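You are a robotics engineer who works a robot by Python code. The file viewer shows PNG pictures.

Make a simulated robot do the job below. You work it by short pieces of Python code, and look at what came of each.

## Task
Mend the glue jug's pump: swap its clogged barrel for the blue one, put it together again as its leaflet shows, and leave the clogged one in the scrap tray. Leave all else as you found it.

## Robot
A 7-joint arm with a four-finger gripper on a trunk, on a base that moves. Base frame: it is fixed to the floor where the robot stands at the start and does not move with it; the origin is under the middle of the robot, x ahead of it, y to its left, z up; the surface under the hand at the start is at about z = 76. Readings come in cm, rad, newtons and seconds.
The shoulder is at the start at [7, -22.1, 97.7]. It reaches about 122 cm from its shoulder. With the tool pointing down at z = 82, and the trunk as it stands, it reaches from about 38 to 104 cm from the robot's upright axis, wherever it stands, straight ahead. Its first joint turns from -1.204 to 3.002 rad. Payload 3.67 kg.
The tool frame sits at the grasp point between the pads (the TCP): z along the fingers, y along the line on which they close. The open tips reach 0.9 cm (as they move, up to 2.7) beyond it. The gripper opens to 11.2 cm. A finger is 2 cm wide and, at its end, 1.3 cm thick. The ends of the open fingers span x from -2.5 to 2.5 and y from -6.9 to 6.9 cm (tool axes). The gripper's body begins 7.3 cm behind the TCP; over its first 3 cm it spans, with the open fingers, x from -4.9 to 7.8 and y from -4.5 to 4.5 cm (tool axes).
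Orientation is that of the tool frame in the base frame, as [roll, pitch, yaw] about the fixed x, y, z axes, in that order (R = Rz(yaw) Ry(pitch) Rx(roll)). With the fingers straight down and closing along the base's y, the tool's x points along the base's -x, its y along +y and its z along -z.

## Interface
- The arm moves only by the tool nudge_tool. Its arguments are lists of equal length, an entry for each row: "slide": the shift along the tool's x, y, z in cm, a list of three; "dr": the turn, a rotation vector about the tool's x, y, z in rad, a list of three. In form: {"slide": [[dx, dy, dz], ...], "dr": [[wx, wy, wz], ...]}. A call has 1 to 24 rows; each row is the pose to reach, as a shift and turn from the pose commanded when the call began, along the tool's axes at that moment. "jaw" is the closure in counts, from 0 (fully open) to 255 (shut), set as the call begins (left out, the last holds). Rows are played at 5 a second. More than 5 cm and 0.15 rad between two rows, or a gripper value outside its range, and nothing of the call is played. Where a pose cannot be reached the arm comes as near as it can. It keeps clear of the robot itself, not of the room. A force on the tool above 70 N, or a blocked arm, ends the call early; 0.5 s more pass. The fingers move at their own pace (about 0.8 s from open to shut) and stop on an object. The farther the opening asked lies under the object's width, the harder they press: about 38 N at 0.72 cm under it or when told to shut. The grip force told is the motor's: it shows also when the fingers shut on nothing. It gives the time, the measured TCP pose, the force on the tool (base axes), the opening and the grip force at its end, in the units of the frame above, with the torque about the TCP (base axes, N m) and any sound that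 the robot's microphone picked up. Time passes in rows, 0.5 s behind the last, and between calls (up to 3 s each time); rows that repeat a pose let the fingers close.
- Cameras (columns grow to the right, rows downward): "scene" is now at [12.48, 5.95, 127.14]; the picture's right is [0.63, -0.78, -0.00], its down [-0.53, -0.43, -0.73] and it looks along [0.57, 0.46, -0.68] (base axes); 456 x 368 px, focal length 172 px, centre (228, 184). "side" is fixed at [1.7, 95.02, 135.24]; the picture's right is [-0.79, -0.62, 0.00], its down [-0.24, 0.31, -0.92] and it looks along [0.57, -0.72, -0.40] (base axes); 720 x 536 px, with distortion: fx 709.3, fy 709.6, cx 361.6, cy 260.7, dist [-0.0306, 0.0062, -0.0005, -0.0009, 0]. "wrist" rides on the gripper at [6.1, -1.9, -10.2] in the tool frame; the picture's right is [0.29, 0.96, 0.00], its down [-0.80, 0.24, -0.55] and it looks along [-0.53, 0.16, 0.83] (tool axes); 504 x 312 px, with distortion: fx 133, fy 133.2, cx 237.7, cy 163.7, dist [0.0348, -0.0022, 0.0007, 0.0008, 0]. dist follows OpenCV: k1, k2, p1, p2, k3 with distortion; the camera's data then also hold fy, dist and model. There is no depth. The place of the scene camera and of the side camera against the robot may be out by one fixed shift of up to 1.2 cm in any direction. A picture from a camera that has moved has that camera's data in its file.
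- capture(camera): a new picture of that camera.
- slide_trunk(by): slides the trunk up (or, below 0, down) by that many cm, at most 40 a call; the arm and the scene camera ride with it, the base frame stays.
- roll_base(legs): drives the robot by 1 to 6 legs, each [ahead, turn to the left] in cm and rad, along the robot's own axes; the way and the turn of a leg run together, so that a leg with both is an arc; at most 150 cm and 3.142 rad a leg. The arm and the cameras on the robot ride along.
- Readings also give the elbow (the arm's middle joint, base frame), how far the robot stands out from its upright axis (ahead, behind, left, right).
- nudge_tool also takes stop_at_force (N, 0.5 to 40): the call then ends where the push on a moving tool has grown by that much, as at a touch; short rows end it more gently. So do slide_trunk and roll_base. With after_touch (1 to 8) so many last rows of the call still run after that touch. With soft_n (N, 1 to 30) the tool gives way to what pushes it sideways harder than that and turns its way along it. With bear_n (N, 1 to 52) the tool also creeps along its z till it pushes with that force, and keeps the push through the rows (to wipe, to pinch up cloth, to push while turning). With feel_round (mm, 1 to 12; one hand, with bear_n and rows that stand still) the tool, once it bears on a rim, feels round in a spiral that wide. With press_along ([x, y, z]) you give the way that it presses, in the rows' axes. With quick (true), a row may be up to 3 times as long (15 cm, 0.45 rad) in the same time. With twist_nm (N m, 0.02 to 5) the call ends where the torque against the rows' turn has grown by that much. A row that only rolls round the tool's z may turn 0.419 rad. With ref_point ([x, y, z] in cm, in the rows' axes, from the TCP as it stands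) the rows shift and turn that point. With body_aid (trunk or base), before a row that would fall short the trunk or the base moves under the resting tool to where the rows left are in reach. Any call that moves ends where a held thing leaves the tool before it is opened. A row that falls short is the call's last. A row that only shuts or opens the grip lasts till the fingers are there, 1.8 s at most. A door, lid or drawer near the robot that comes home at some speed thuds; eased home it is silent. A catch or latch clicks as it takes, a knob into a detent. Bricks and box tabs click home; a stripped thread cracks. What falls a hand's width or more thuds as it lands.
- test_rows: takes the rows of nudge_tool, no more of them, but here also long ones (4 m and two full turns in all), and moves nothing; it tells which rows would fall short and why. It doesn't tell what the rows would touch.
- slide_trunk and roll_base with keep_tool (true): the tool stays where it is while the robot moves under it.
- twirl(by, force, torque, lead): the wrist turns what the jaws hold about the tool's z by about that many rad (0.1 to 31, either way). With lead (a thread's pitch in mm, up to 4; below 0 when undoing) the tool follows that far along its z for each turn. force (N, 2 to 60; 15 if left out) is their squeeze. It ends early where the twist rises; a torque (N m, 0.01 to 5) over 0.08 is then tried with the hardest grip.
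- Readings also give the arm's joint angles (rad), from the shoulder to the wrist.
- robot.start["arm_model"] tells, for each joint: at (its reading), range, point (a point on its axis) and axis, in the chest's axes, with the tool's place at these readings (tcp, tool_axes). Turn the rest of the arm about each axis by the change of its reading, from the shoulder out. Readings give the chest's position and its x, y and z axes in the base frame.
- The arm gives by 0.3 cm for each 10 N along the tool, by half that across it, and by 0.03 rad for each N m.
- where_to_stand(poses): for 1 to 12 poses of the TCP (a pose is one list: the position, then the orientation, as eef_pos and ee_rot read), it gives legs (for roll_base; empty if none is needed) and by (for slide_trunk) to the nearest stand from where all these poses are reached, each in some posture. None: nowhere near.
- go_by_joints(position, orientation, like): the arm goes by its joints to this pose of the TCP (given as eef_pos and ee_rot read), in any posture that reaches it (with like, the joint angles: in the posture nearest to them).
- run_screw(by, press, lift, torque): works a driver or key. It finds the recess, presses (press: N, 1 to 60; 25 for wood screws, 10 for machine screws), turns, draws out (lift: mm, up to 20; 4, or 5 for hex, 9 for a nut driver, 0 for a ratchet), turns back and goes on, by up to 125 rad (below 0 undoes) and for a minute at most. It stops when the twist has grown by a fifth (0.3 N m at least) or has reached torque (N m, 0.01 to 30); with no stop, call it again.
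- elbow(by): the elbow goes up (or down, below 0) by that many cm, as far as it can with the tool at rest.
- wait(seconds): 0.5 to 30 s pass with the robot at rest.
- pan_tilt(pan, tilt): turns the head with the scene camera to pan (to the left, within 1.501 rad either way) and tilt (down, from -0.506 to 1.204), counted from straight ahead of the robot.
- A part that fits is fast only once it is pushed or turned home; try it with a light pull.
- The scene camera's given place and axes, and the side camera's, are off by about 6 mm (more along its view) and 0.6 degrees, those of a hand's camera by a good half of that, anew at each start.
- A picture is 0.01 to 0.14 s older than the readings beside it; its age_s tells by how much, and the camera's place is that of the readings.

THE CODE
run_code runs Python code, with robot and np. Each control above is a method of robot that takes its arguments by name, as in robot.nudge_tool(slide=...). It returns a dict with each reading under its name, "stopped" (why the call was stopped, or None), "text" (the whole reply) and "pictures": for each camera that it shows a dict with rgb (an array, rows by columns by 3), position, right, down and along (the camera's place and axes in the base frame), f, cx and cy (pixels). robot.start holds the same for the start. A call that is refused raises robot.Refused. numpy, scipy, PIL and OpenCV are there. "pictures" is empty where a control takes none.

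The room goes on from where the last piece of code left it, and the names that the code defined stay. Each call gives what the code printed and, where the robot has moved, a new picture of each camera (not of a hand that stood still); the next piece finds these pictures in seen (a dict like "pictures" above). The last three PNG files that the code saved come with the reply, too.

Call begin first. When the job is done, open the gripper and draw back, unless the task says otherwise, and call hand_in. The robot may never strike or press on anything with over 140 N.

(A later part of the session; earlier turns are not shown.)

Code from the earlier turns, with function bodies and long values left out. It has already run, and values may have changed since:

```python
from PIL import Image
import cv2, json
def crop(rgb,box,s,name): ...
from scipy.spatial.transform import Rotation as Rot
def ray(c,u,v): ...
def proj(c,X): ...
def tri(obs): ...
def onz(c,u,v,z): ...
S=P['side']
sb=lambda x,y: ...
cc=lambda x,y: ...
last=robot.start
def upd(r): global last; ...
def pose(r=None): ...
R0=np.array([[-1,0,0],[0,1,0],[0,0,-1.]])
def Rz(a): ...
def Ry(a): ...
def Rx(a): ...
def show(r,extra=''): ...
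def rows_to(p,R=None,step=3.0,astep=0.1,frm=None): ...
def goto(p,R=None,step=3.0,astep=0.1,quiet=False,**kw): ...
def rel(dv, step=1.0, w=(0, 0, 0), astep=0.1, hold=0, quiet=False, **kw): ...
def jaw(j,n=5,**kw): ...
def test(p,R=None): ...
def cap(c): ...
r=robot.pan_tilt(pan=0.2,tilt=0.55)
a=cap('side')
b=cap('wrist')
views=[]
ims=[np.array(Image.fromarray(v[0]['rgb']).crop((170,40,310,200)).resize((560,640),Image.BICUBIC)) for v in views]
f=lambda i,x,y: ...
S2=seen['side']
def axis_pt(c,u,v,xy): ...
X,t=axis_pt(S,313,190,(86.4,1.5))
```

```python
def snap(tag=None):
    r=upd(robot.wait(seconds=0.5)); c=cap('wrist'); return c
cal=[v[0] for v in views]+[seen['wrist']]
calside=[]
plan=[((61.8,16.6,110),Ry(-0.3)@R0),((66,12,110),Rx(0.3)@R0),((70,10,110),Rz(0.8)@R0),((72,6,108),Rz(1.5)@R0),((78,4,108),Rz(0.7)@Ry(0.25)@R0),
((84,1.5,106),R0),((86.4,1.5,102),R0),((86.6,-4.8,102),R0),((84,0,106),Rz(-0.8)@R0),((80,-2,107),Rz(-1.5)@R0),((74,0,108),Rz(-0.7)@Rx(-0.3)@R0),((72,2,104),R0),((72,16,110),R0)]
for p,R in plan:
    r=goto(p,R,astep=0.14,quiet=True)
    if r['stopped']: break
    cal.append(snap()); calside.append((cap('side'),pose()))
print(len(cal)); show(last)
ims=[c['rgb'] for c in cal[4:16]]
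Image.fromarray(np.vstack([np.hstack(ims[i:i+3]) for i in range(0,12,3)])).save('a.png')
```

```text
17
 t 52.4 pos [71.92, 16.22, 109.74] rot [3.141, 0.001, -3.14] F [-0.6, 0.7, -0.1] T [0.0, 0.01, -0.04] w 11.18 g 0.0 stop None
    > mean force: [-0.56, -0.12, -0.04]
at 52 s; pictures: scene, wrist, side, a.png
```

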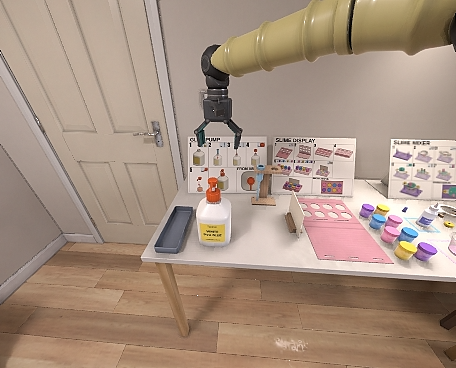

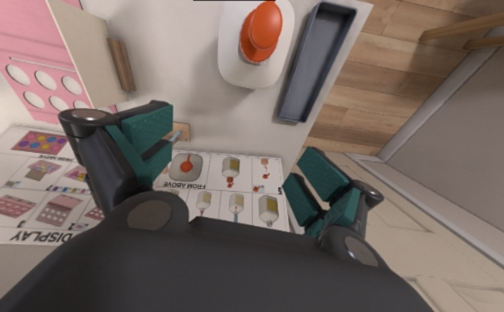

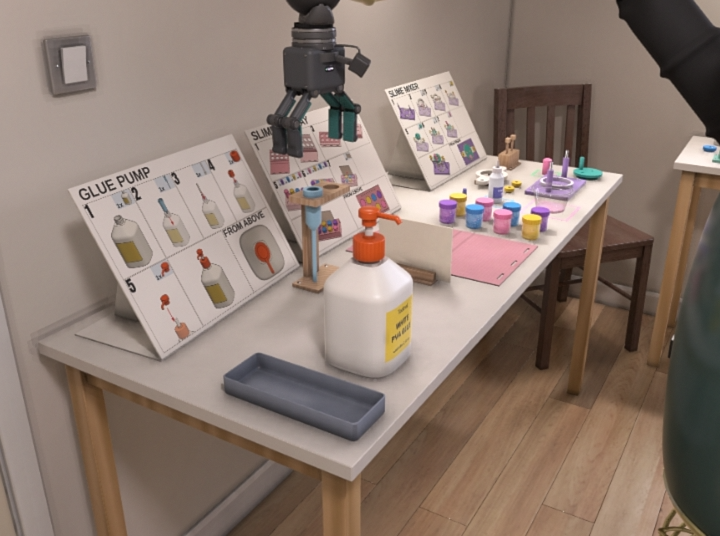

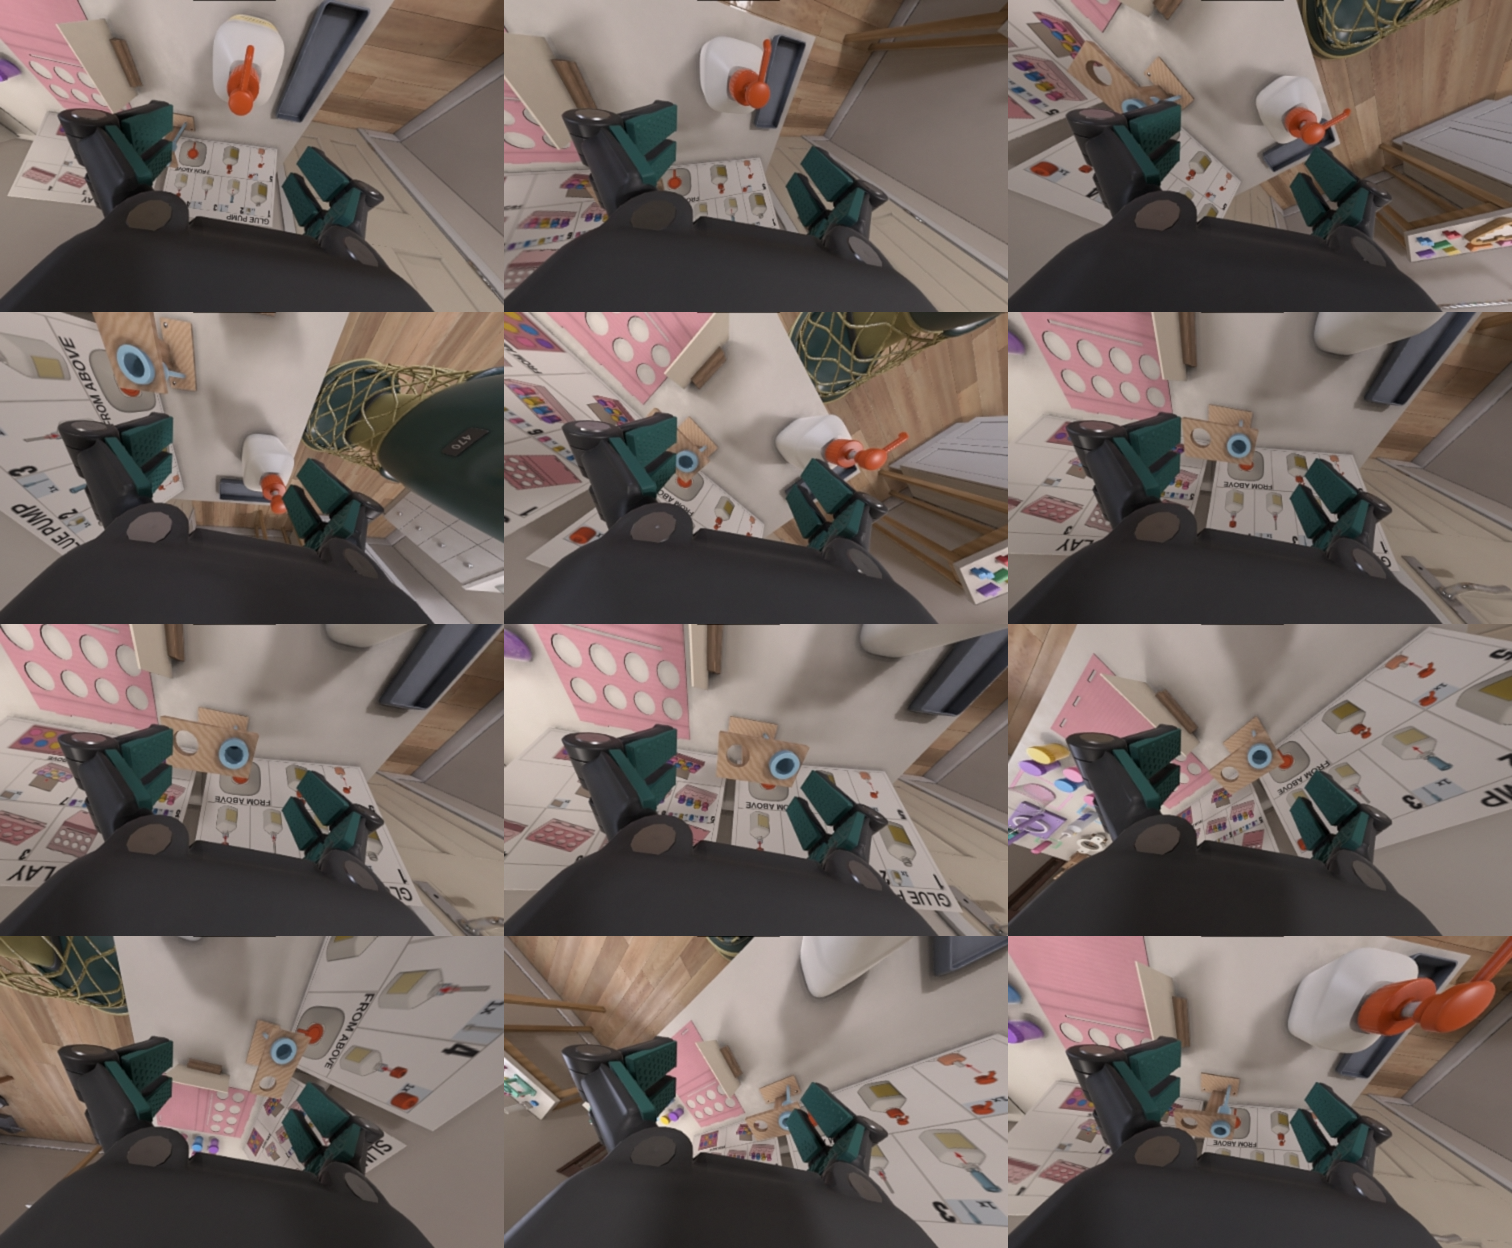

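```python
from scipy.optimize import least_squares
mask=np.full((312,504),255,np.uint8)
poly=np.array([(0,305),(60,245),(100,215),(55,115),(70,102),(170,95),(180,165),(160,188),(195,205),(195,214),(290,226),(277,185),(305,140),(390,190),(372,240),(440,312),(0,312)],np.int32)
cv2.fillPoly(mask,[poly],0); mask[:4,185:285]=0
sift=cv2.SIFT_create(contrastThreshold=0.02)
def feats(c):
    g=cv2.resize(cv2.cvtColor(c['rgb'],cv2.COLOR_RGB2GRAY),None,fx=3,fy=3,interpolation=cv2.INTER_CUBIC)
    k,d=sift.detectAndCompute(g,cv2.resize(mask,None,fx=3,fy=3,interpolation=cv2.INTER_NEAREST))
    p=(np.array([x.pt for x in k])+.5)/3-.5; sz=np.array([x.size for x in k])/3
    ok=sz<8
    K=np.array([[c['f'],0,c['cx']],[0,c['fy'],c['cy']],[0,0,1]])
    n=cv2.undistortPoints(p[ok][:,None,:],K,np.array(c['dist']))[:,0]
    return p[ok],np.c_[n,np.ones(len(n))],d[ok]
F=[feats(c) for c in cal]
def Rcam(c):
    M=np.c_[c['right'],c['down'],c['along']]; U,_,Vt=np.linalg.svd(M); return U@Vt
Rs=np.array([Rcam(c) for c in cal]); Ts=np.array([c['position'] for c in cal],float)
bf=cv2.BFMatcher()
I=[];J=[];A=[];B=[]
def epi(Rs,Ts,I,J,A,B):
    a=np.einsum('nij,nj->ni',Rs[I],A); b=np.einsum('nij,nj->ni',Rs[J],B); t=Ts[J]-Ts[I]
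    e=np.einsum('ni,ni->n',np.cross(a,b),t)
    ga=np.einsum('nji,nj->ni',Rs[I],np.cross(b,t))[:,:2]; gb=np.einsum('nji,nj->ni',Rs[J],np.cross(t,a))[:,:2]
    return 133*e/np.sqrt((ga**2).sum(1)+(gb**2).sum(1))
for i in range(len(cal)):
    for j in range(i+1,len(cal)):
        if np.linalg.norm(Ts[i]-Ts[j])<2: continue
        for m,n in bf.knnMatch(F[i][2],F[j][2],k=2):
            if m.distance<0.7*n.distance: I.append(i);J.append(j);A.append(F[i][1][m.queryIdx]);B.append(F[j][1][m.trainIdx])
I,J,A,B=map(np.array,(I,J,A,B))
e=epi(Rs,Ts,I,J,A,B); ok=np.abs(e)<5; print(len(e),ok.sum(),np.median(np.abs(e[ok])))
I,J,A,B=I[ok],J[ok],A[ok],B[ok]
N=len(cal)
def app(x):
    dR=Rot.from_rotvec(x[:3]).as_matrix()
    R2=Rs@dR; T2=Ts+Rs@x[3:6]
    if len(x)>6:
        y=x[6:].reshape(N,6); R2=Rot.from_rotvec(y[:,:3]).as_matrix()@R2; T2=T2+y[:,3:]
    return R2,T2
def res(x):
    e=epi(*app(x),I,J,A,B)/0.3
    e=np.sign(e)*np.sqrt(2*np.log1p(e**2/2))
    pr=np.r_[x[:3]/0.006,x[3:6]/0.35]
    if len(x)>6: pr=np.r_[pr,(x[6:].reshape(N,6)/np.array([.001]*3+[.04]*3)).ravel()]
    return np.r_[e,pr]
s=least_squares(res,np.zeros(6),x_scale=[.01]*3+[.3]*3); print(s.x.round(4),np.median(np.abs(epi(*app(s.x),I,J,A,B))))
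s2=least_squares(res,np.r_[s.x,np.zeros(6*N)],x_scale='jac'); print(s2.x[:6].round(4),np.median(np.abs(epi(*app(s2.x),I,J,A,B))))
print('sd',np.sqrt(np.diag(np.linalg.inv(s2.jac.T@s2.jac)))[:6].round(4)); print(s2.x[6:].reshape(N,6).std(0).round(4))
HE=s2.x[:6].copy()
def fixw(c):
    R=Rcam(c); c=dict(c); c['position']=np.array(c['position'])+R@HE[3:]; R=R@Rot.from_rotvec(HE[:3]).as_matrix()
    c['right'],c['down'],c['along']=R.T; return c
f=lambda i,x,y:(fixw(views[i][0]),170+(x-560*i)/4-.5,40+y/4-.5)
print('head top',tri([f(0,271,391),f(1,806,378),f(2,1388,370)]))
print('spout tip',tri([f(0,108,346),f(1,836,170),f(2,1553,370)]))
```

```text
4498 2961 0.4449823212894732
[-0.0048  0.0063 -0.0037  0.0501  0.398   0.3138] 0.2894827223483896
[-0.0046  0.0043 -0.0018  0.0706  0.2233  0.5397] 0.14728068250896548
sd [0.0006 0.0007 0.0009 0.022  0.0546 0.0788]
[0.001  0.0008 0.0007 0.0288 0.0273 0.0416]
head top (array([ 61.79,  16.12, 100.73]), [0.02, 0.06, 0.07])
spout tip (array([56.66, 15.38, 99.77]), [0.07, 0.09, 0.05])
at 52 s; pictures: none, as the robot has not moved
```

```python
from PIL import ImageDraw
R2,T2=app(s2.x)
CAL=[]
for c,R,T in zip(cal,R2,T2):
    c=dict(c);c['position']=T;c['right'],c['down'],c['along']=R.T;CAL.append(c)
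def circ(x,y,z,r,n=48):
    t=np.linspace(0,2*np.pi,n+1);return np.c_[x+r*np.cos(t),y+r*np.sin(t),np.full(n+1,z)]
def tile(c,X,half=30,s=8,curves=(),pts=()):
    u,v=np.round(proj(c,X)).astype(int) if len(X)==3 else X
    hx,hy=(half,half) if np.isscalar(half) else half
    im=Image.fromarray(c['rgb']).crop((u-hx,v-hy,u+hx,v+hy)).resize((2*hx*s,2*hy*s),Image.BICUBIC)
    d=ImageDraw.Draw(im)
    for cv in curves:
        p=(proj(c,cv)-[u-hx,v-hy]+.5)*s; d.line([tuple(q) for q in p],fill=(0,255,0),width=1)
    for q in pts:
        p=(proj(c,q)-[u-hx,v-hy]+.5)*s; d.ellipse([p[0]-2,p[1]-2,p[0]+2,p[1]+2],fill=(255,255,0))
    back=lambda x,y:(c,u-hx+x/s-.5,v-hy+y/s-.5)
    return np.array(im),back
def sheet(ts,name,nc=3):
    ims=[t[0] for t in ts]
    while len(ims)%nc: ims.append(np.zeros_like(ims[0]))
    Image.fromarray(np.vstack([np.hstack(ims[i:i+nc]) for i in range(0,len(ims),nc)])).save(name)
    h,w=ims[0].shape[:2]
    return lambda x,y:ts[int(y//h)*nc+int(x//w)][1](x%w,y%h)
idx=[7,9,10,11,12,13]
bk=sheet([tile(CAL[i],(86.8,-1.5,95),half=50,s=5) for i in idx],'a.png')
```

```text
at 52 s; pictures: a.png
```

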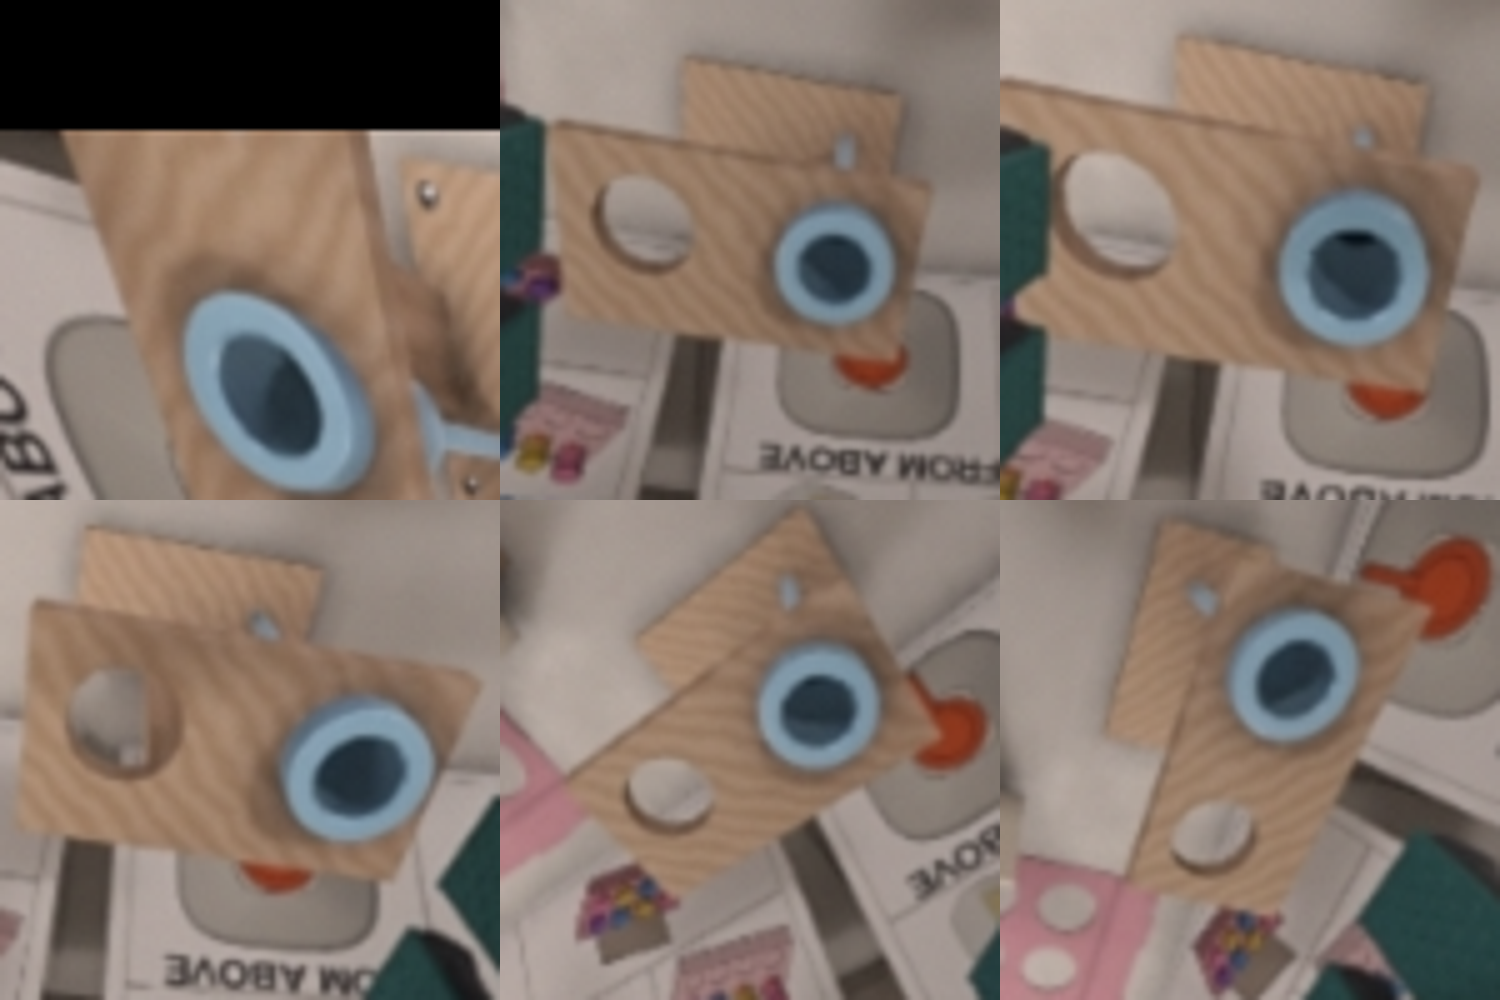

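```python
print('bore',tri([bk(270,394),bk(835,268),bk(1354,274),bk(359,775),bk(819,709),bk(1295,678)]))
print('hole',tri([bk(642,224),bk(1115,216),bk(125,725),bk(669,796),bk(1212,838)]))
print('base corner a',tri([bk(686,57),bk(1179,36),bk(87,526),bk(637,640),bk(1108,735)]))
print('base corner b',tri([bk(904,95),bk(1429,82),bk(324,571),bk(802,505),bk(1162,520)]))
print('tip',tri([bk(846,140),bk(1364,132),bk(260,620),bk(788,585),bk(1200,592)]))
Bb=tri([bk(270,394),bk(835,268),bk(1354,274),bk(359,775),bk(819,709),bk(1295,678)])[0]
Hh=tri([bk(642,224),bk(1115,216),bk(125,725),bk(669,796),bk(1212,838)])[0]
cv=[circ(*Bb,1.1),circ(*Bb,1.75),circ(*Hh,1.5)]
bk2=sheet([tile(CAL[i],(86.8,-1.5,95),half=50,s=5,curves=cv) for i in idx],'a.png')
cvj=[circ(61.8,16.12,100.5,1.52),circ(61.8,16.12,99.3,1.52),circ(61.8,16.12,96.4,2.39),circ(61.8,16.12,93.4,2.39)]
bk3=sheet([tile(CAL[i],(61.8,16.1,98),half=35,s=7,curves=cvj) for i in [0,1,2,5,6,8]],'b.png')
```

```text
bore (array([86.39,  1.13, 95.74]), [0.12, 0.04, 0.06, 0.04, 0.07, 0.12])
hole (array([87.18, -5.04, 94.5 ]), [0.09, 0.04, 0.06, 0.04, 0.06])
base corner a (array([85.07, -7.89, 76.68]), [0.07, 0.09, 0.07, 0.06, 0.2])
base corner b (array([83.47,  3.39, 76.83]), [0.06, 0.11, 0.13, 0.03, 0.01])
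tip (array([86.32,  1.09, 77.87]), [0.11, 0.23, 0.02, 0.03, 0.3])
at 52 s; pictures: a.png, b.png
```

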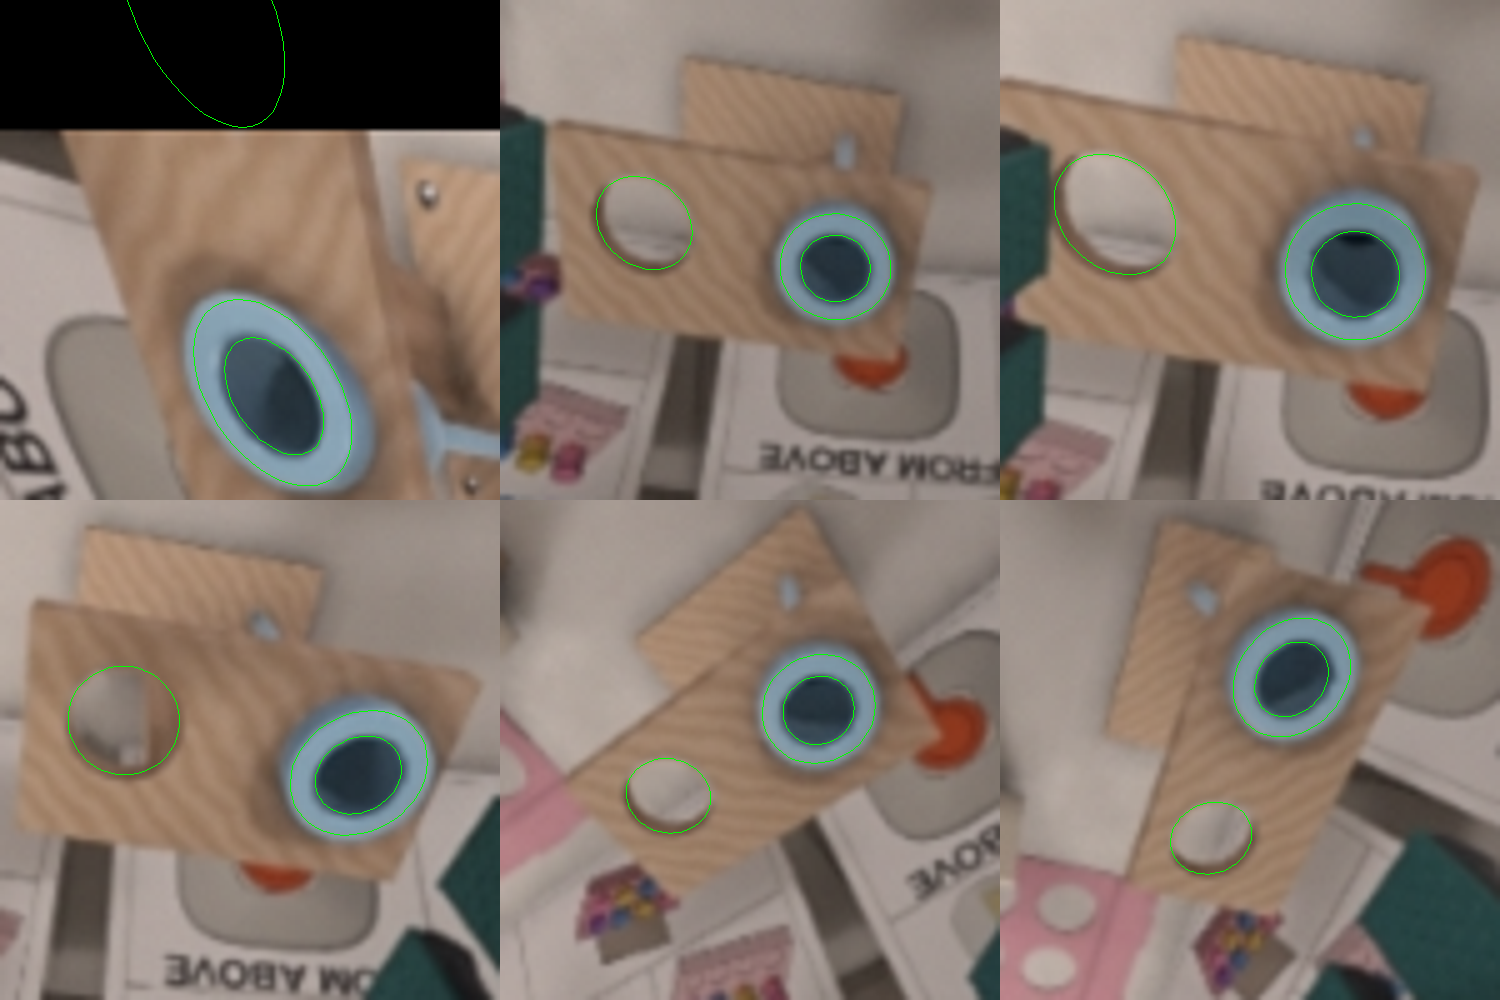

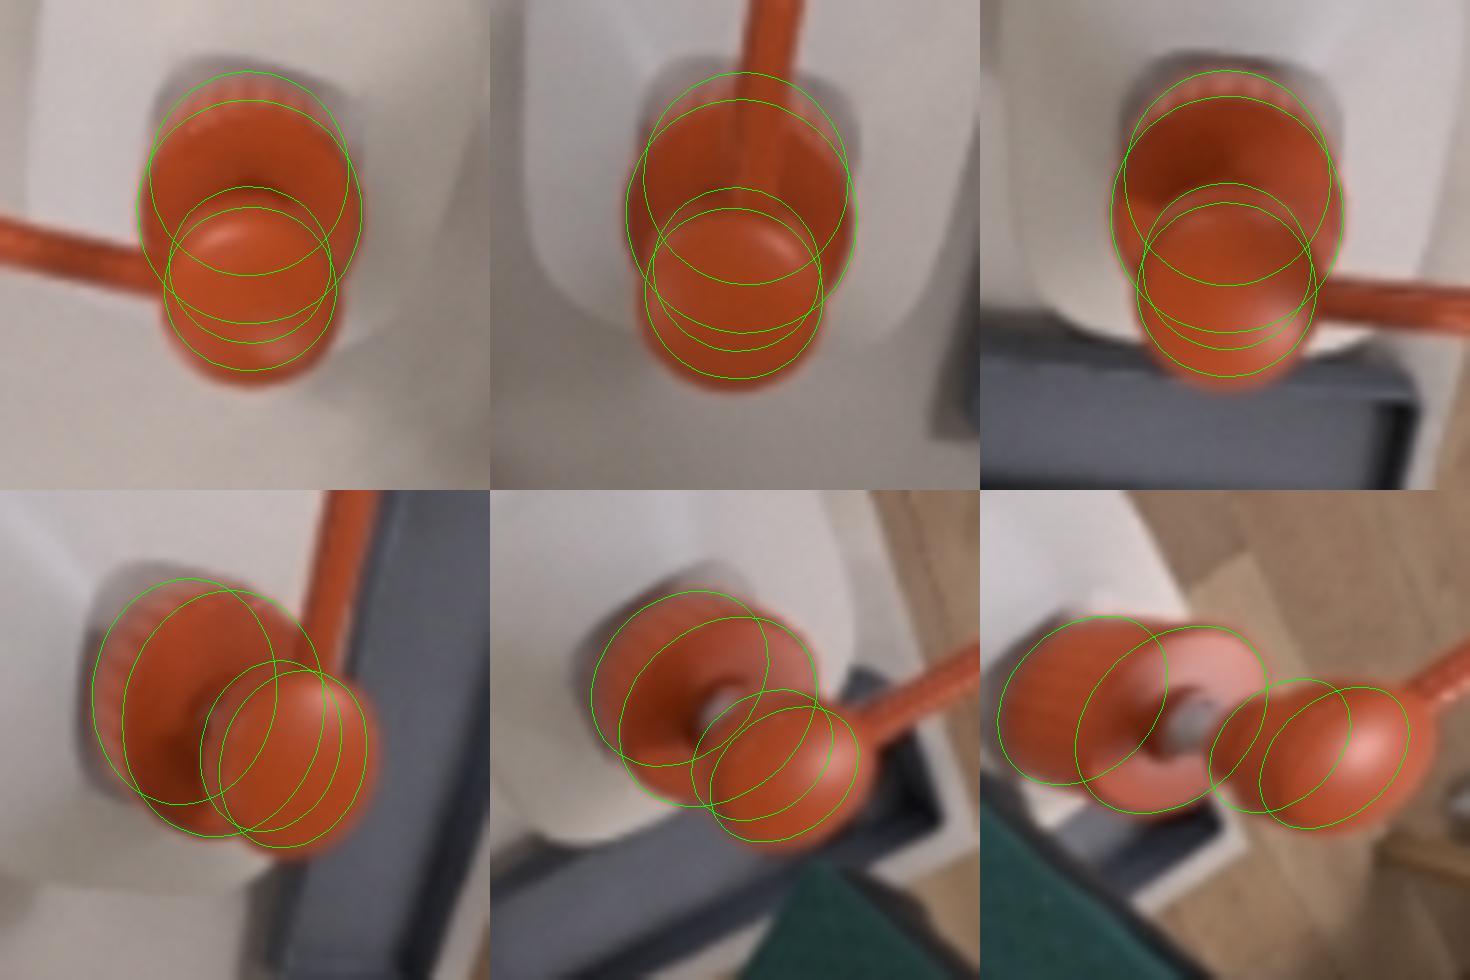

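```python
JX=np.array([61.78,16.12]); JY=0.135
pts=np.array([[86.39,1.13,95.72],[87.18,-5.04,94.5],[83.47,3.39,76.83],[61.78,16.12,96.6]])
uv=np.array([[312.25,188.25],[330.5,186],[318.5,289.1],[368.5,236.8]])
def fixc(c,x):
    R=Rcam(c); c=dict(c); c['position']=np.array(c['position'])+R@x[3:]; R=R@Rot.from_rotvec(x[:3]).as_matrix()
    c['right'],c['down'],c['along']=R.T; return c
ss=least_squares(lambda x:np.r_[(proj(fixc(S,x),pts)-uv).ravel()/0.5,x[:3]/0.01,x[3:]/0.9],np.zeros(6),x_scale='jac')
SE=ss.x; print(SE.round(3),(proj(fixc(S,SE),pts)-uv).round(2))
fixs=lambda c:fixc(c,SE)
for n,(x,y) in dict(headtop=(372,205),headlow=(374,290),sock=(374,380),coltop=(374,520),colbot=(374,735)).items():
    print(n,axis_pt(fixs(S),335+x/11-.5,190+y/11-.5,JX)[0])
RJ=Rz(JY)@R0
def settle(p,R,n=2,tol=0.07,**kw):
    for i in range(n):
        e=np.array(p)-pose()[0]; ea=np.linalg.norm(Rot.from_matrix(pose()[1].T@R).as_rotvec())
        if np.linalg.norm(e)<tol and ea<0.006: break
        d,w,_=rows_to(p,R)
        upd(robot.nudge_tool(slide=[d.tolist()]*2,dr=[w.tolist()]*2,**kw))
    show(last,'settled')
goto((*JX,107),RJ,jaw=120); settle((*JX,107),RJ)
goto((*JX,103.5),RJ,step=1.5); settle((*JX,103.5),RJ)
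def look(X,hs=(45,55),ss=8,hw=55,sw=8,cv=(),pts=(),name='a.png'):
    global ls,lw
    ls=fixs(cap('side')); lw=fixw(cap('wrist'))
    a=tile(ls,X,hs,ss,cv,pts); b=tile(lw,X,hw,sw,cv,pts)
    h=max(a[0].shape[0],b[0].shape[0])
    pad=lambda im:np.vstack([im,np.zeros((h-im.shape[0],im.shape[1],3),np.uint8)])
    Image.fromarray(np.hstack([pad(a[0]),pad(b[0])])).save(name)
    w=a[0].shape[1]
    return lambda x,y:a[1](x,y) if x<w else b[1](x-w,y)
bk=look((*JX,101))
```

```text
[0.001 0.001 0.001 0.131 0.005 0.283] [[-0.09  0.08]
 [ 0.08  0.06]
 [-0.02 -0.16]
 [ 0.04  0.01]]
headtop [ 61.82  16.15 101.12]
headlow [61.79 16.13 99.92]
sock [61.79 16.13 98.63]
coltop [61.78 16.12 96.61]
colbot [61.78 16.12 93.44]
 t 53.6 pos [61.75, 16.1, 107.08] rot [-3.137, 0.002, -3.007] F [-0.1, 0.7, 0.1] T [-0.01, 0.03, 0.0] w 5.93 g 0.0 stop None
    > joints allow a turn about the tool's z of: [2.443, -4.363]
settled t 54.5 pos [61.77, 16.0, 107.0] rot [-3.138, 0.001, -3.007] F [-0.4, 0.6, -0.2] T [0.0, -0.01, 0.02] w 5.93 g 0.0 stop None
    > joints allow a turn about the tool's z of: [2.443, -4.363]
 t 55.7 pos [61.89, 16.26, 103.55] rot [-3.138, -0.001, -3.007] F [1.3, 0.2, -0.5] T [-0.01, 0.02, 0.03] w 5.93 g 0.1 stop None
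    > joints allow a turn about the tool's z of: [2.618, -4.363]
settled t 57.2 pos [61.75, 16.12, 103.55] rot [-3.141, 0.0, -3.007] F [-1.0, -0.1, 0.3] T [-0.03, 0.01, 0.0] w 5.93 g 0.1 stop None
    > joints allow a turn about the tool's z of: [2.443, -4.363]
at 57 s; pictures: scene, wrist, side, a.png
```

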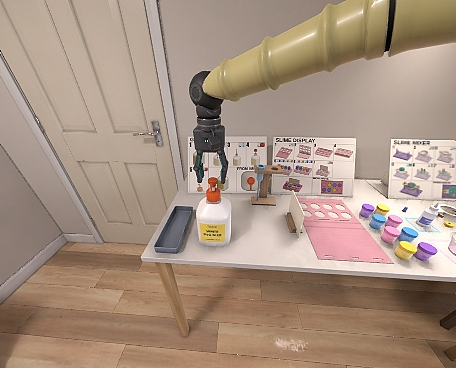

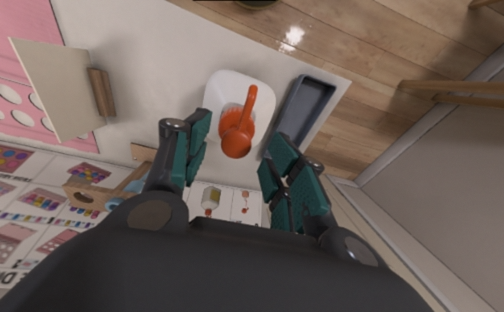

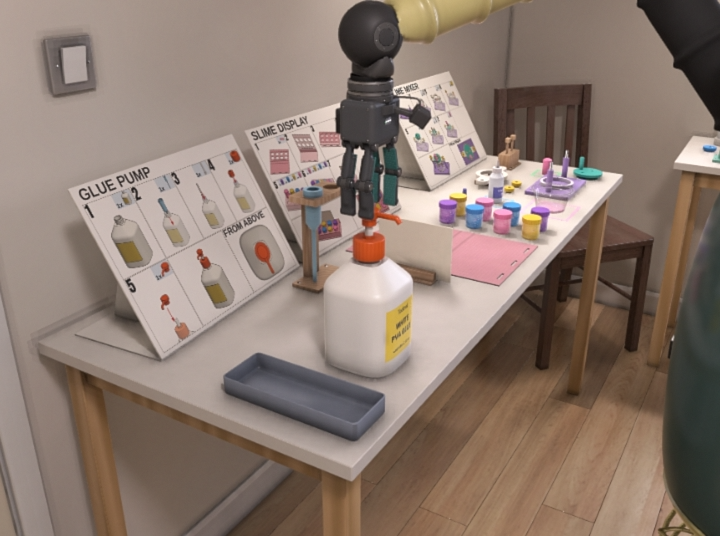

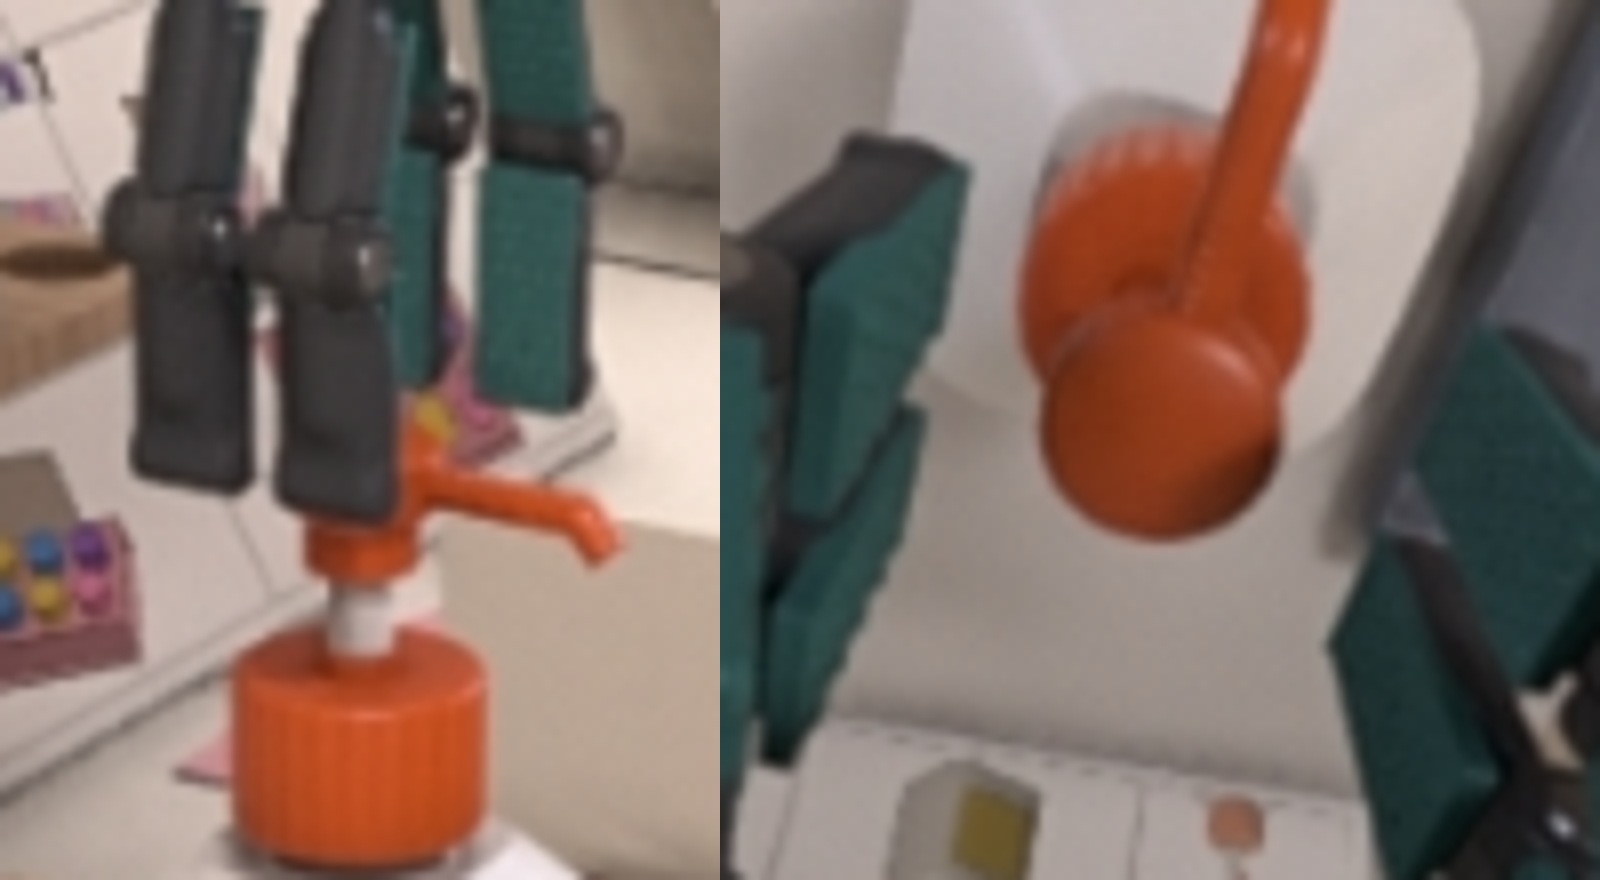

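```python
p,R=pose()
print('tip',axis_pt(*bk(530,406),(p+R@np.array([1.5,-2.96,0]))[:2])[0],p)
jw=lambda w:int(round(np.clip((11.17-w)/0.04385,0,255)))
rel((0,0,-1.85),step=0.6,stop_at_force=5); settle((*JX,101.7),RJ)
jaw(jw(2.4),6)
bk=look((*JX,99),name='a.png')
for i in range(6):
    r=rel((0,0,0.15),step=0.15,hold=2,stop_at_force=10)
    if r['contact_force'][2]<-14: break
bk=look((*JX,99),name='b.png')
```

```text
tip [ 60.37  12.78 101.13] [ 61.75  16.12 103.55]
 t 58.4 pos [61.66, 16.19, 101.8] rot [-3.139, 0.0, -3.007] F [-0.4, 0.1, 0.4] T [0.01, -0.02, -0.01] w 5.93 g 0.0 stop None
    > joints allow a turn about the tool's z of: [2.443, -4.363]
settled t 59.6 pos [61.67, 16.36, 101.68] rot [-3.139, 0.001, -3.007] F [0.2, 0.1, -0.7] T [0.01, 0.01, 0.0] w 5.93 g 0.0 stop None
    > joints allow a turn about the tool's z of: [2.443, -4.363]
jaw t 61.1 pos [61.65, 16.25, 101.69] rot [-3.136, 0.001, -3.009] F [0.5, -2.3, 0.8] T [-0.06, 0.02, 0.0] w 2.93 g 21.0 stop None
    > mean force: [0.37, -1.24, 0.52]
    > joints allow a turn about the tool's z of: [2.443, -4.363]
 t 61.9 pos [61.67, 16.17, 101.68] rot [-3.138, -0.001, -3.008] F [0.3, -1.3, -1.5] T [0.0, 0.03, 0.0] w 2.93 g 21.2 stop None
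    > mean force: [0.08, -0.41, -0.67]
    > joints allow a turn about the tool's z of: [2.443, -4.363]
 t 62.7 pos [61.72, 16.24, 101.95] rot [-3.14, -0.001, -3.008] F [-0.1, -0.8, -0.7] T [0.06, 0.04, -0.06] w 2.93 g 21.5 stop None
    > mean force: [0.4, 0.07, -0.68]
    > joints allow a turn about the tool's z of: [2.443, -4.363]
 t 63.5 pos [61.75, 16.41, 102.03] rot [-3.139, 0.001, -3.009] F [1.1, -1.1, -1.7] T [-0.04, -0.04, 0.02] w 2.93 g 21.6 stop None
    > mean force: [1.26, -1.53, -2.05]
    > joints allow a turn about the tool's z of: [2.443, -4.363]
 t 64.3 pos [61.69, 16.18, 102.16] rot [-3.14, -0.002, -3.008] F [0.1, -1.9, 0.6] T [-0.08, -0.01, 0.01] w 2.93 g 21.5 stop None
    > mean force: [-0.03, -0.3, -0.14]
    > joints allow a turn about the tool's z of: [2.443, -4.363]
 t 65.1 pos [61.74, 16.16, 102.36] rot [3.141, -0.002, -3.008] F [0.5, -0.4, -0.2] T [0.02, 0.02, 0.03] w 2.93 g 21.9 stop None
    > mean force: [0.83, 0.19, -0.75]
    > joints allow a turn about the tool's z of: [2.443, -4.363]
 t 66.8 pos [61.71, 16.13, 102.52] rot [3.141, -0.004, -3.008] F [-0.3, 1.1, -0.6] T [0.04, 0.02, -0.01] w 2.91 g 21.7 stop None
    > mean force: [0.11, 0.16, 0.13]
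    > joints allow a turn about the tool's z of: [2.443, -4.363]
at 67 s; pictures: scene, wrist, side, a.png, b.png
```

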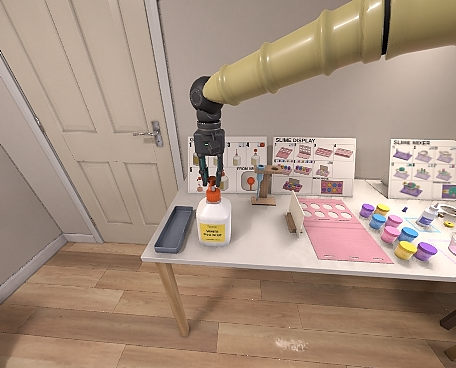

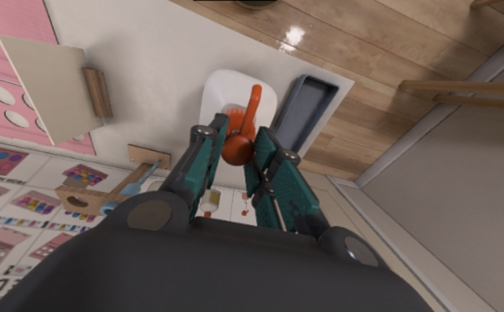

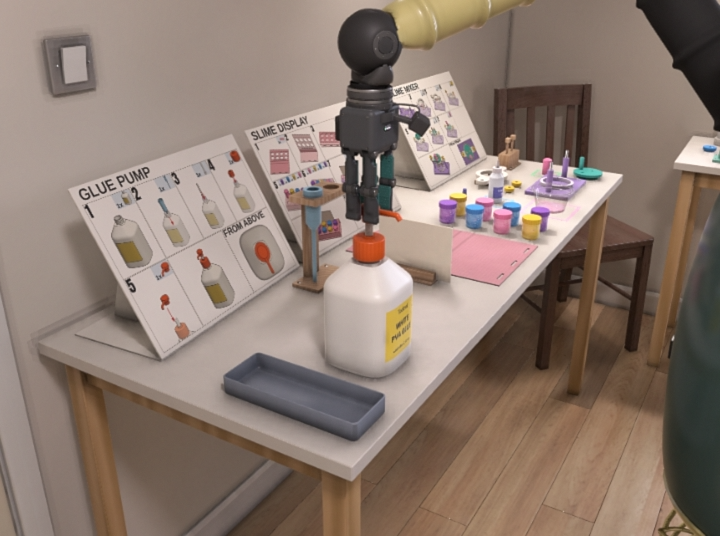

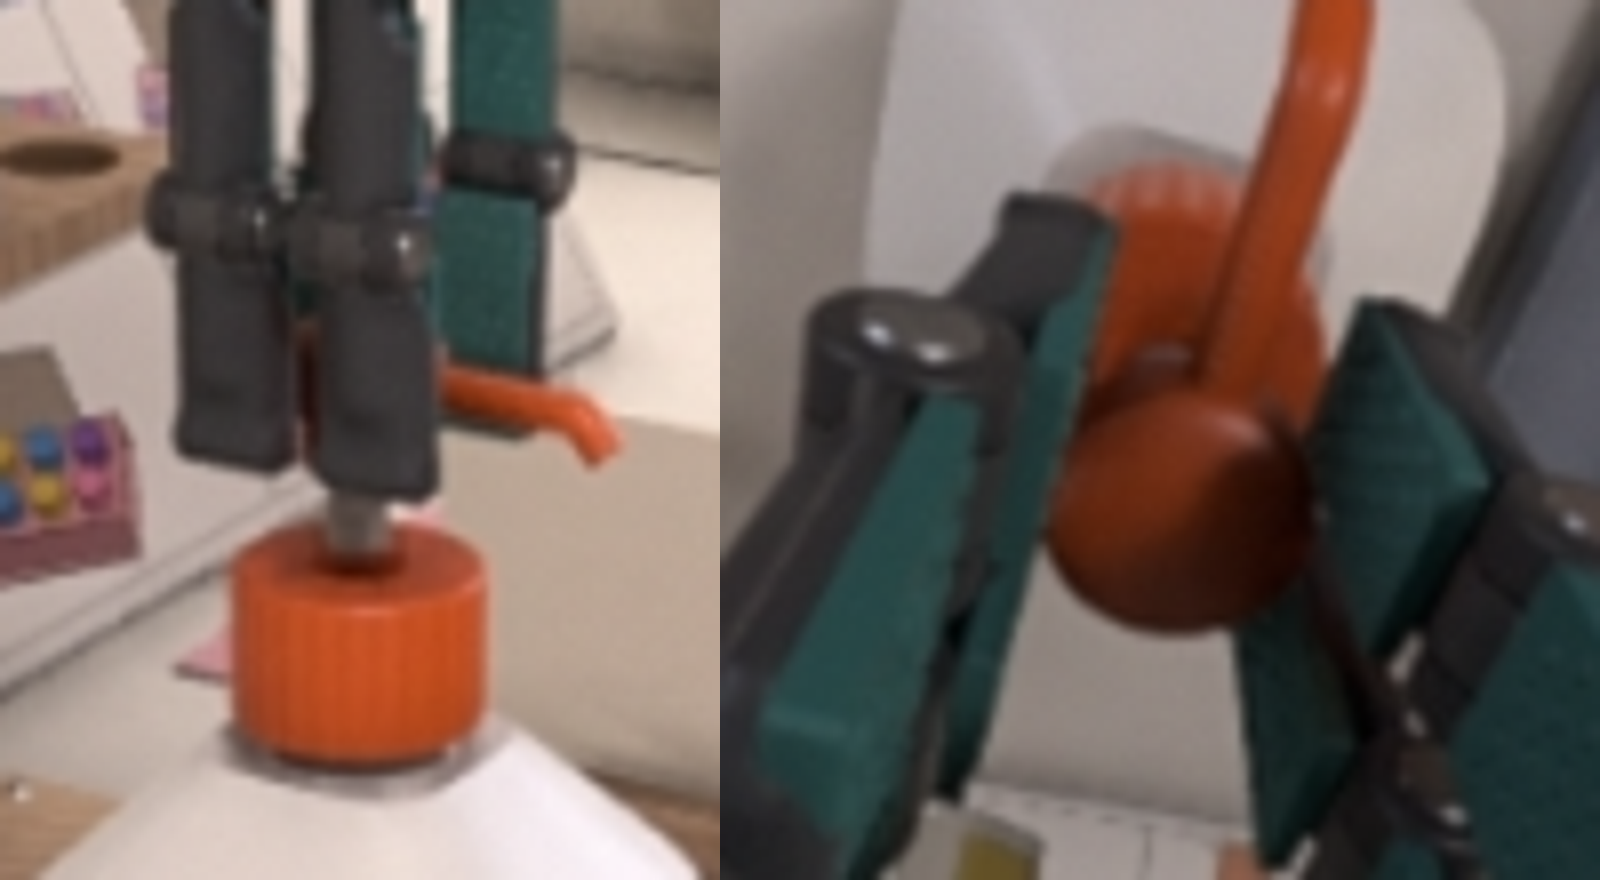

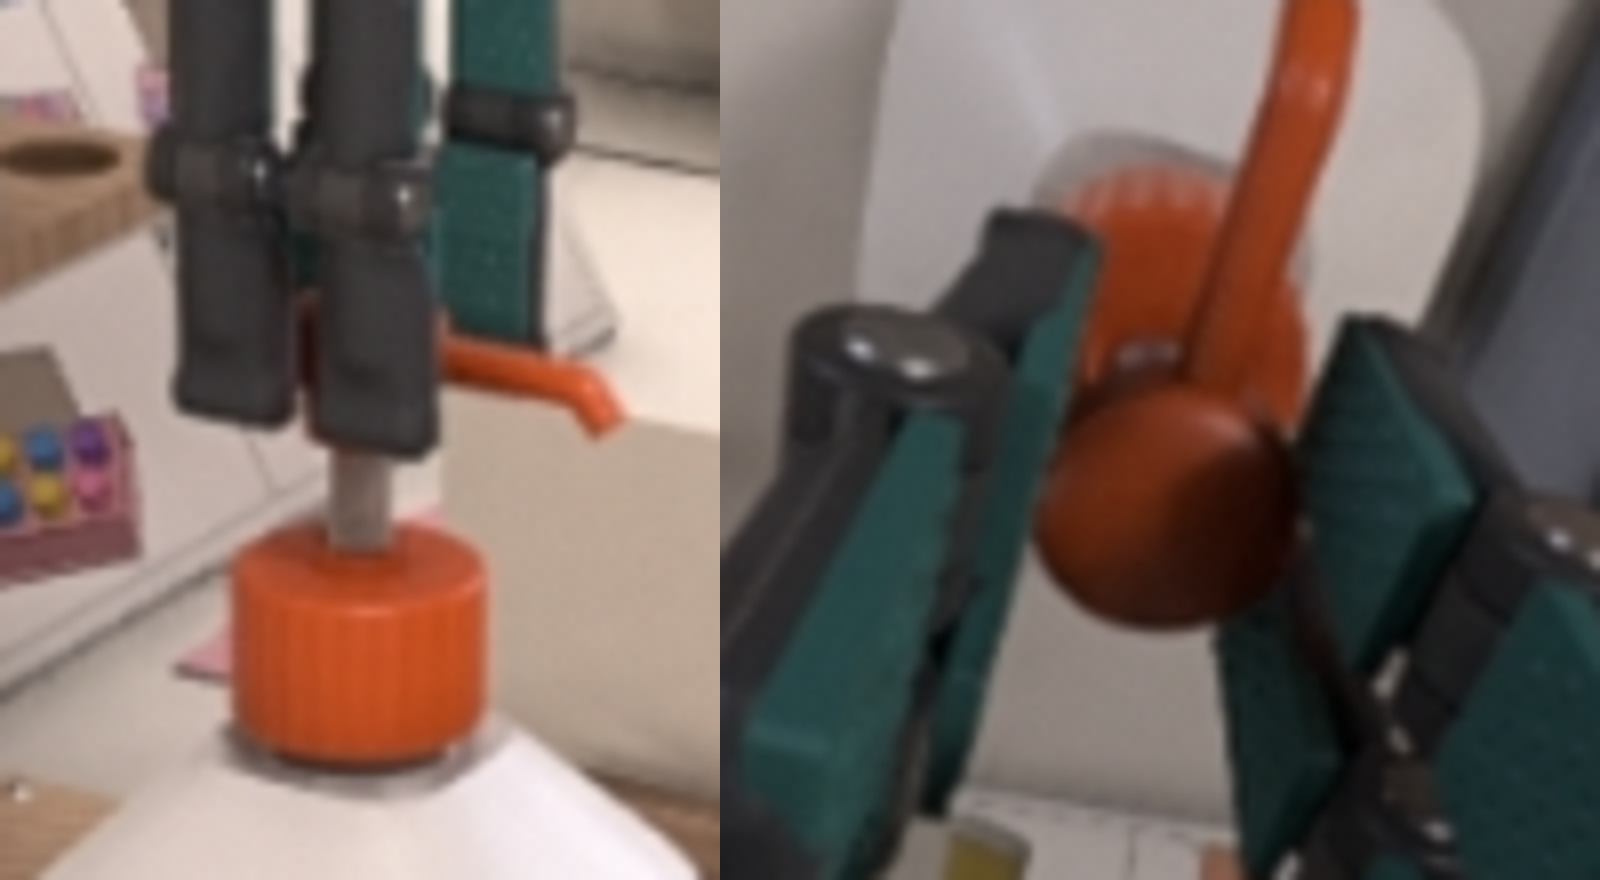

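```python
for i in range(8):
    r=rel((0,0,0.25),step=0.125,hold=2,stop_at_force=10)
    if r['contact_force'][2]<-12: break
bk=look((*JX,99),name='b.png')
```

```text
t 67.8 pos [61.63, 16.12, 102.92] rot [-3.14, -0.002, -3.008] F [0.6, -0.4, -0.2] T [-0.03, -0.06, 0.03] w 2.91 g 21.6 stop None
    > mean force: [0.68, -0.34, -0.74]
    > joints allow a turn about the tool's z of: [2.443, -4.363]
 t 68.8 pos [61.72, 16.3, 103.15] rot [-3.138, -0.001, -3.009] F [0.5, 0.1, 0.3] T [-0.06, -0.01, -0.03] w 2.91 g 21.9 stop None
    > mean force: [-0.14, -1.38, -0.33]
    > joints allow a turn about the tool's z of: [2.443, -4.363]
 t 69.8 pos [61.63, 16.21, 103.28] rot [-3.138, -0.001, -3.007] F [-0.9, 0.1, -0.6] T [0.01, -0.01, -0.01] w 2.91 g 21.7 stop None
    > mean force: [-0.31, 0.02, -0.39]
    > joints allow a turn about the tool's z of: [2.618, -4.363]
 t 70.8 pos [61.64, 16.12, 103.66] rot [-3.138, -0.001, -3.007] F [-0.5, -0.6, -0.8] T [-0.02, 0.01, 0.02] w 2.91 g 21.1 stop None
    > mean force: [0.4, -0.2, -0.28]
    > joints allow a turn about the tool's z of: [2.618, -4.363]
 t 71.8 pos [61.74, 16.09, 103.83] rot [-3.138, -0.003, -3.007] F [0.1, 0.4, -1.0] T [0.0, -0.01, -0.01] w 2.91 g 21.5 stop None
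    > mean force: [-0.04, -0.18, -0.52]
    > joints allow a turn about the tool's z of: [2.618, -4.363]
 t 72.8 pos [61.62, 16.24, 104.02] rot [-3.136, -0.001, -3.007] F [1.7, 0.5, -0.7] T [-0.01, -0.01, 0.01] w 2.91 g 20.9 stop None
    > mean force: [0.54, -0.27, -0.85]
    > joints allow a turn about the tool's z of: [2.618, -4.363]
 t 73.8 pos [61.68, 16.13, 104.28] rot [-3.138, -0.003, -3.007] F [-0.6, 0.4, 0.0] T [0.02, 0.01, 0.01] w 2.91 g 20.6 stop None
    > mean force: [0.06, 0.31, -0.03]
    > joints allow a turn about the tool's z of: [2.618, -4.363]
 t 74.8 pos [61.68, 16.23, 104.54] rot [-3.138, -0.003, -3.007] F [-0.5, 0.1, 0.1] T [0.01, 0.01, 0.0] w 2.91 g 21.4 stop None
    > mean force: [-0.47, 0.16, -0.19]
    > joints allow a turn about the tool's z of: [2.618, -4.363]
at 75 s; pictures: scene, wrist, side, b.png
```

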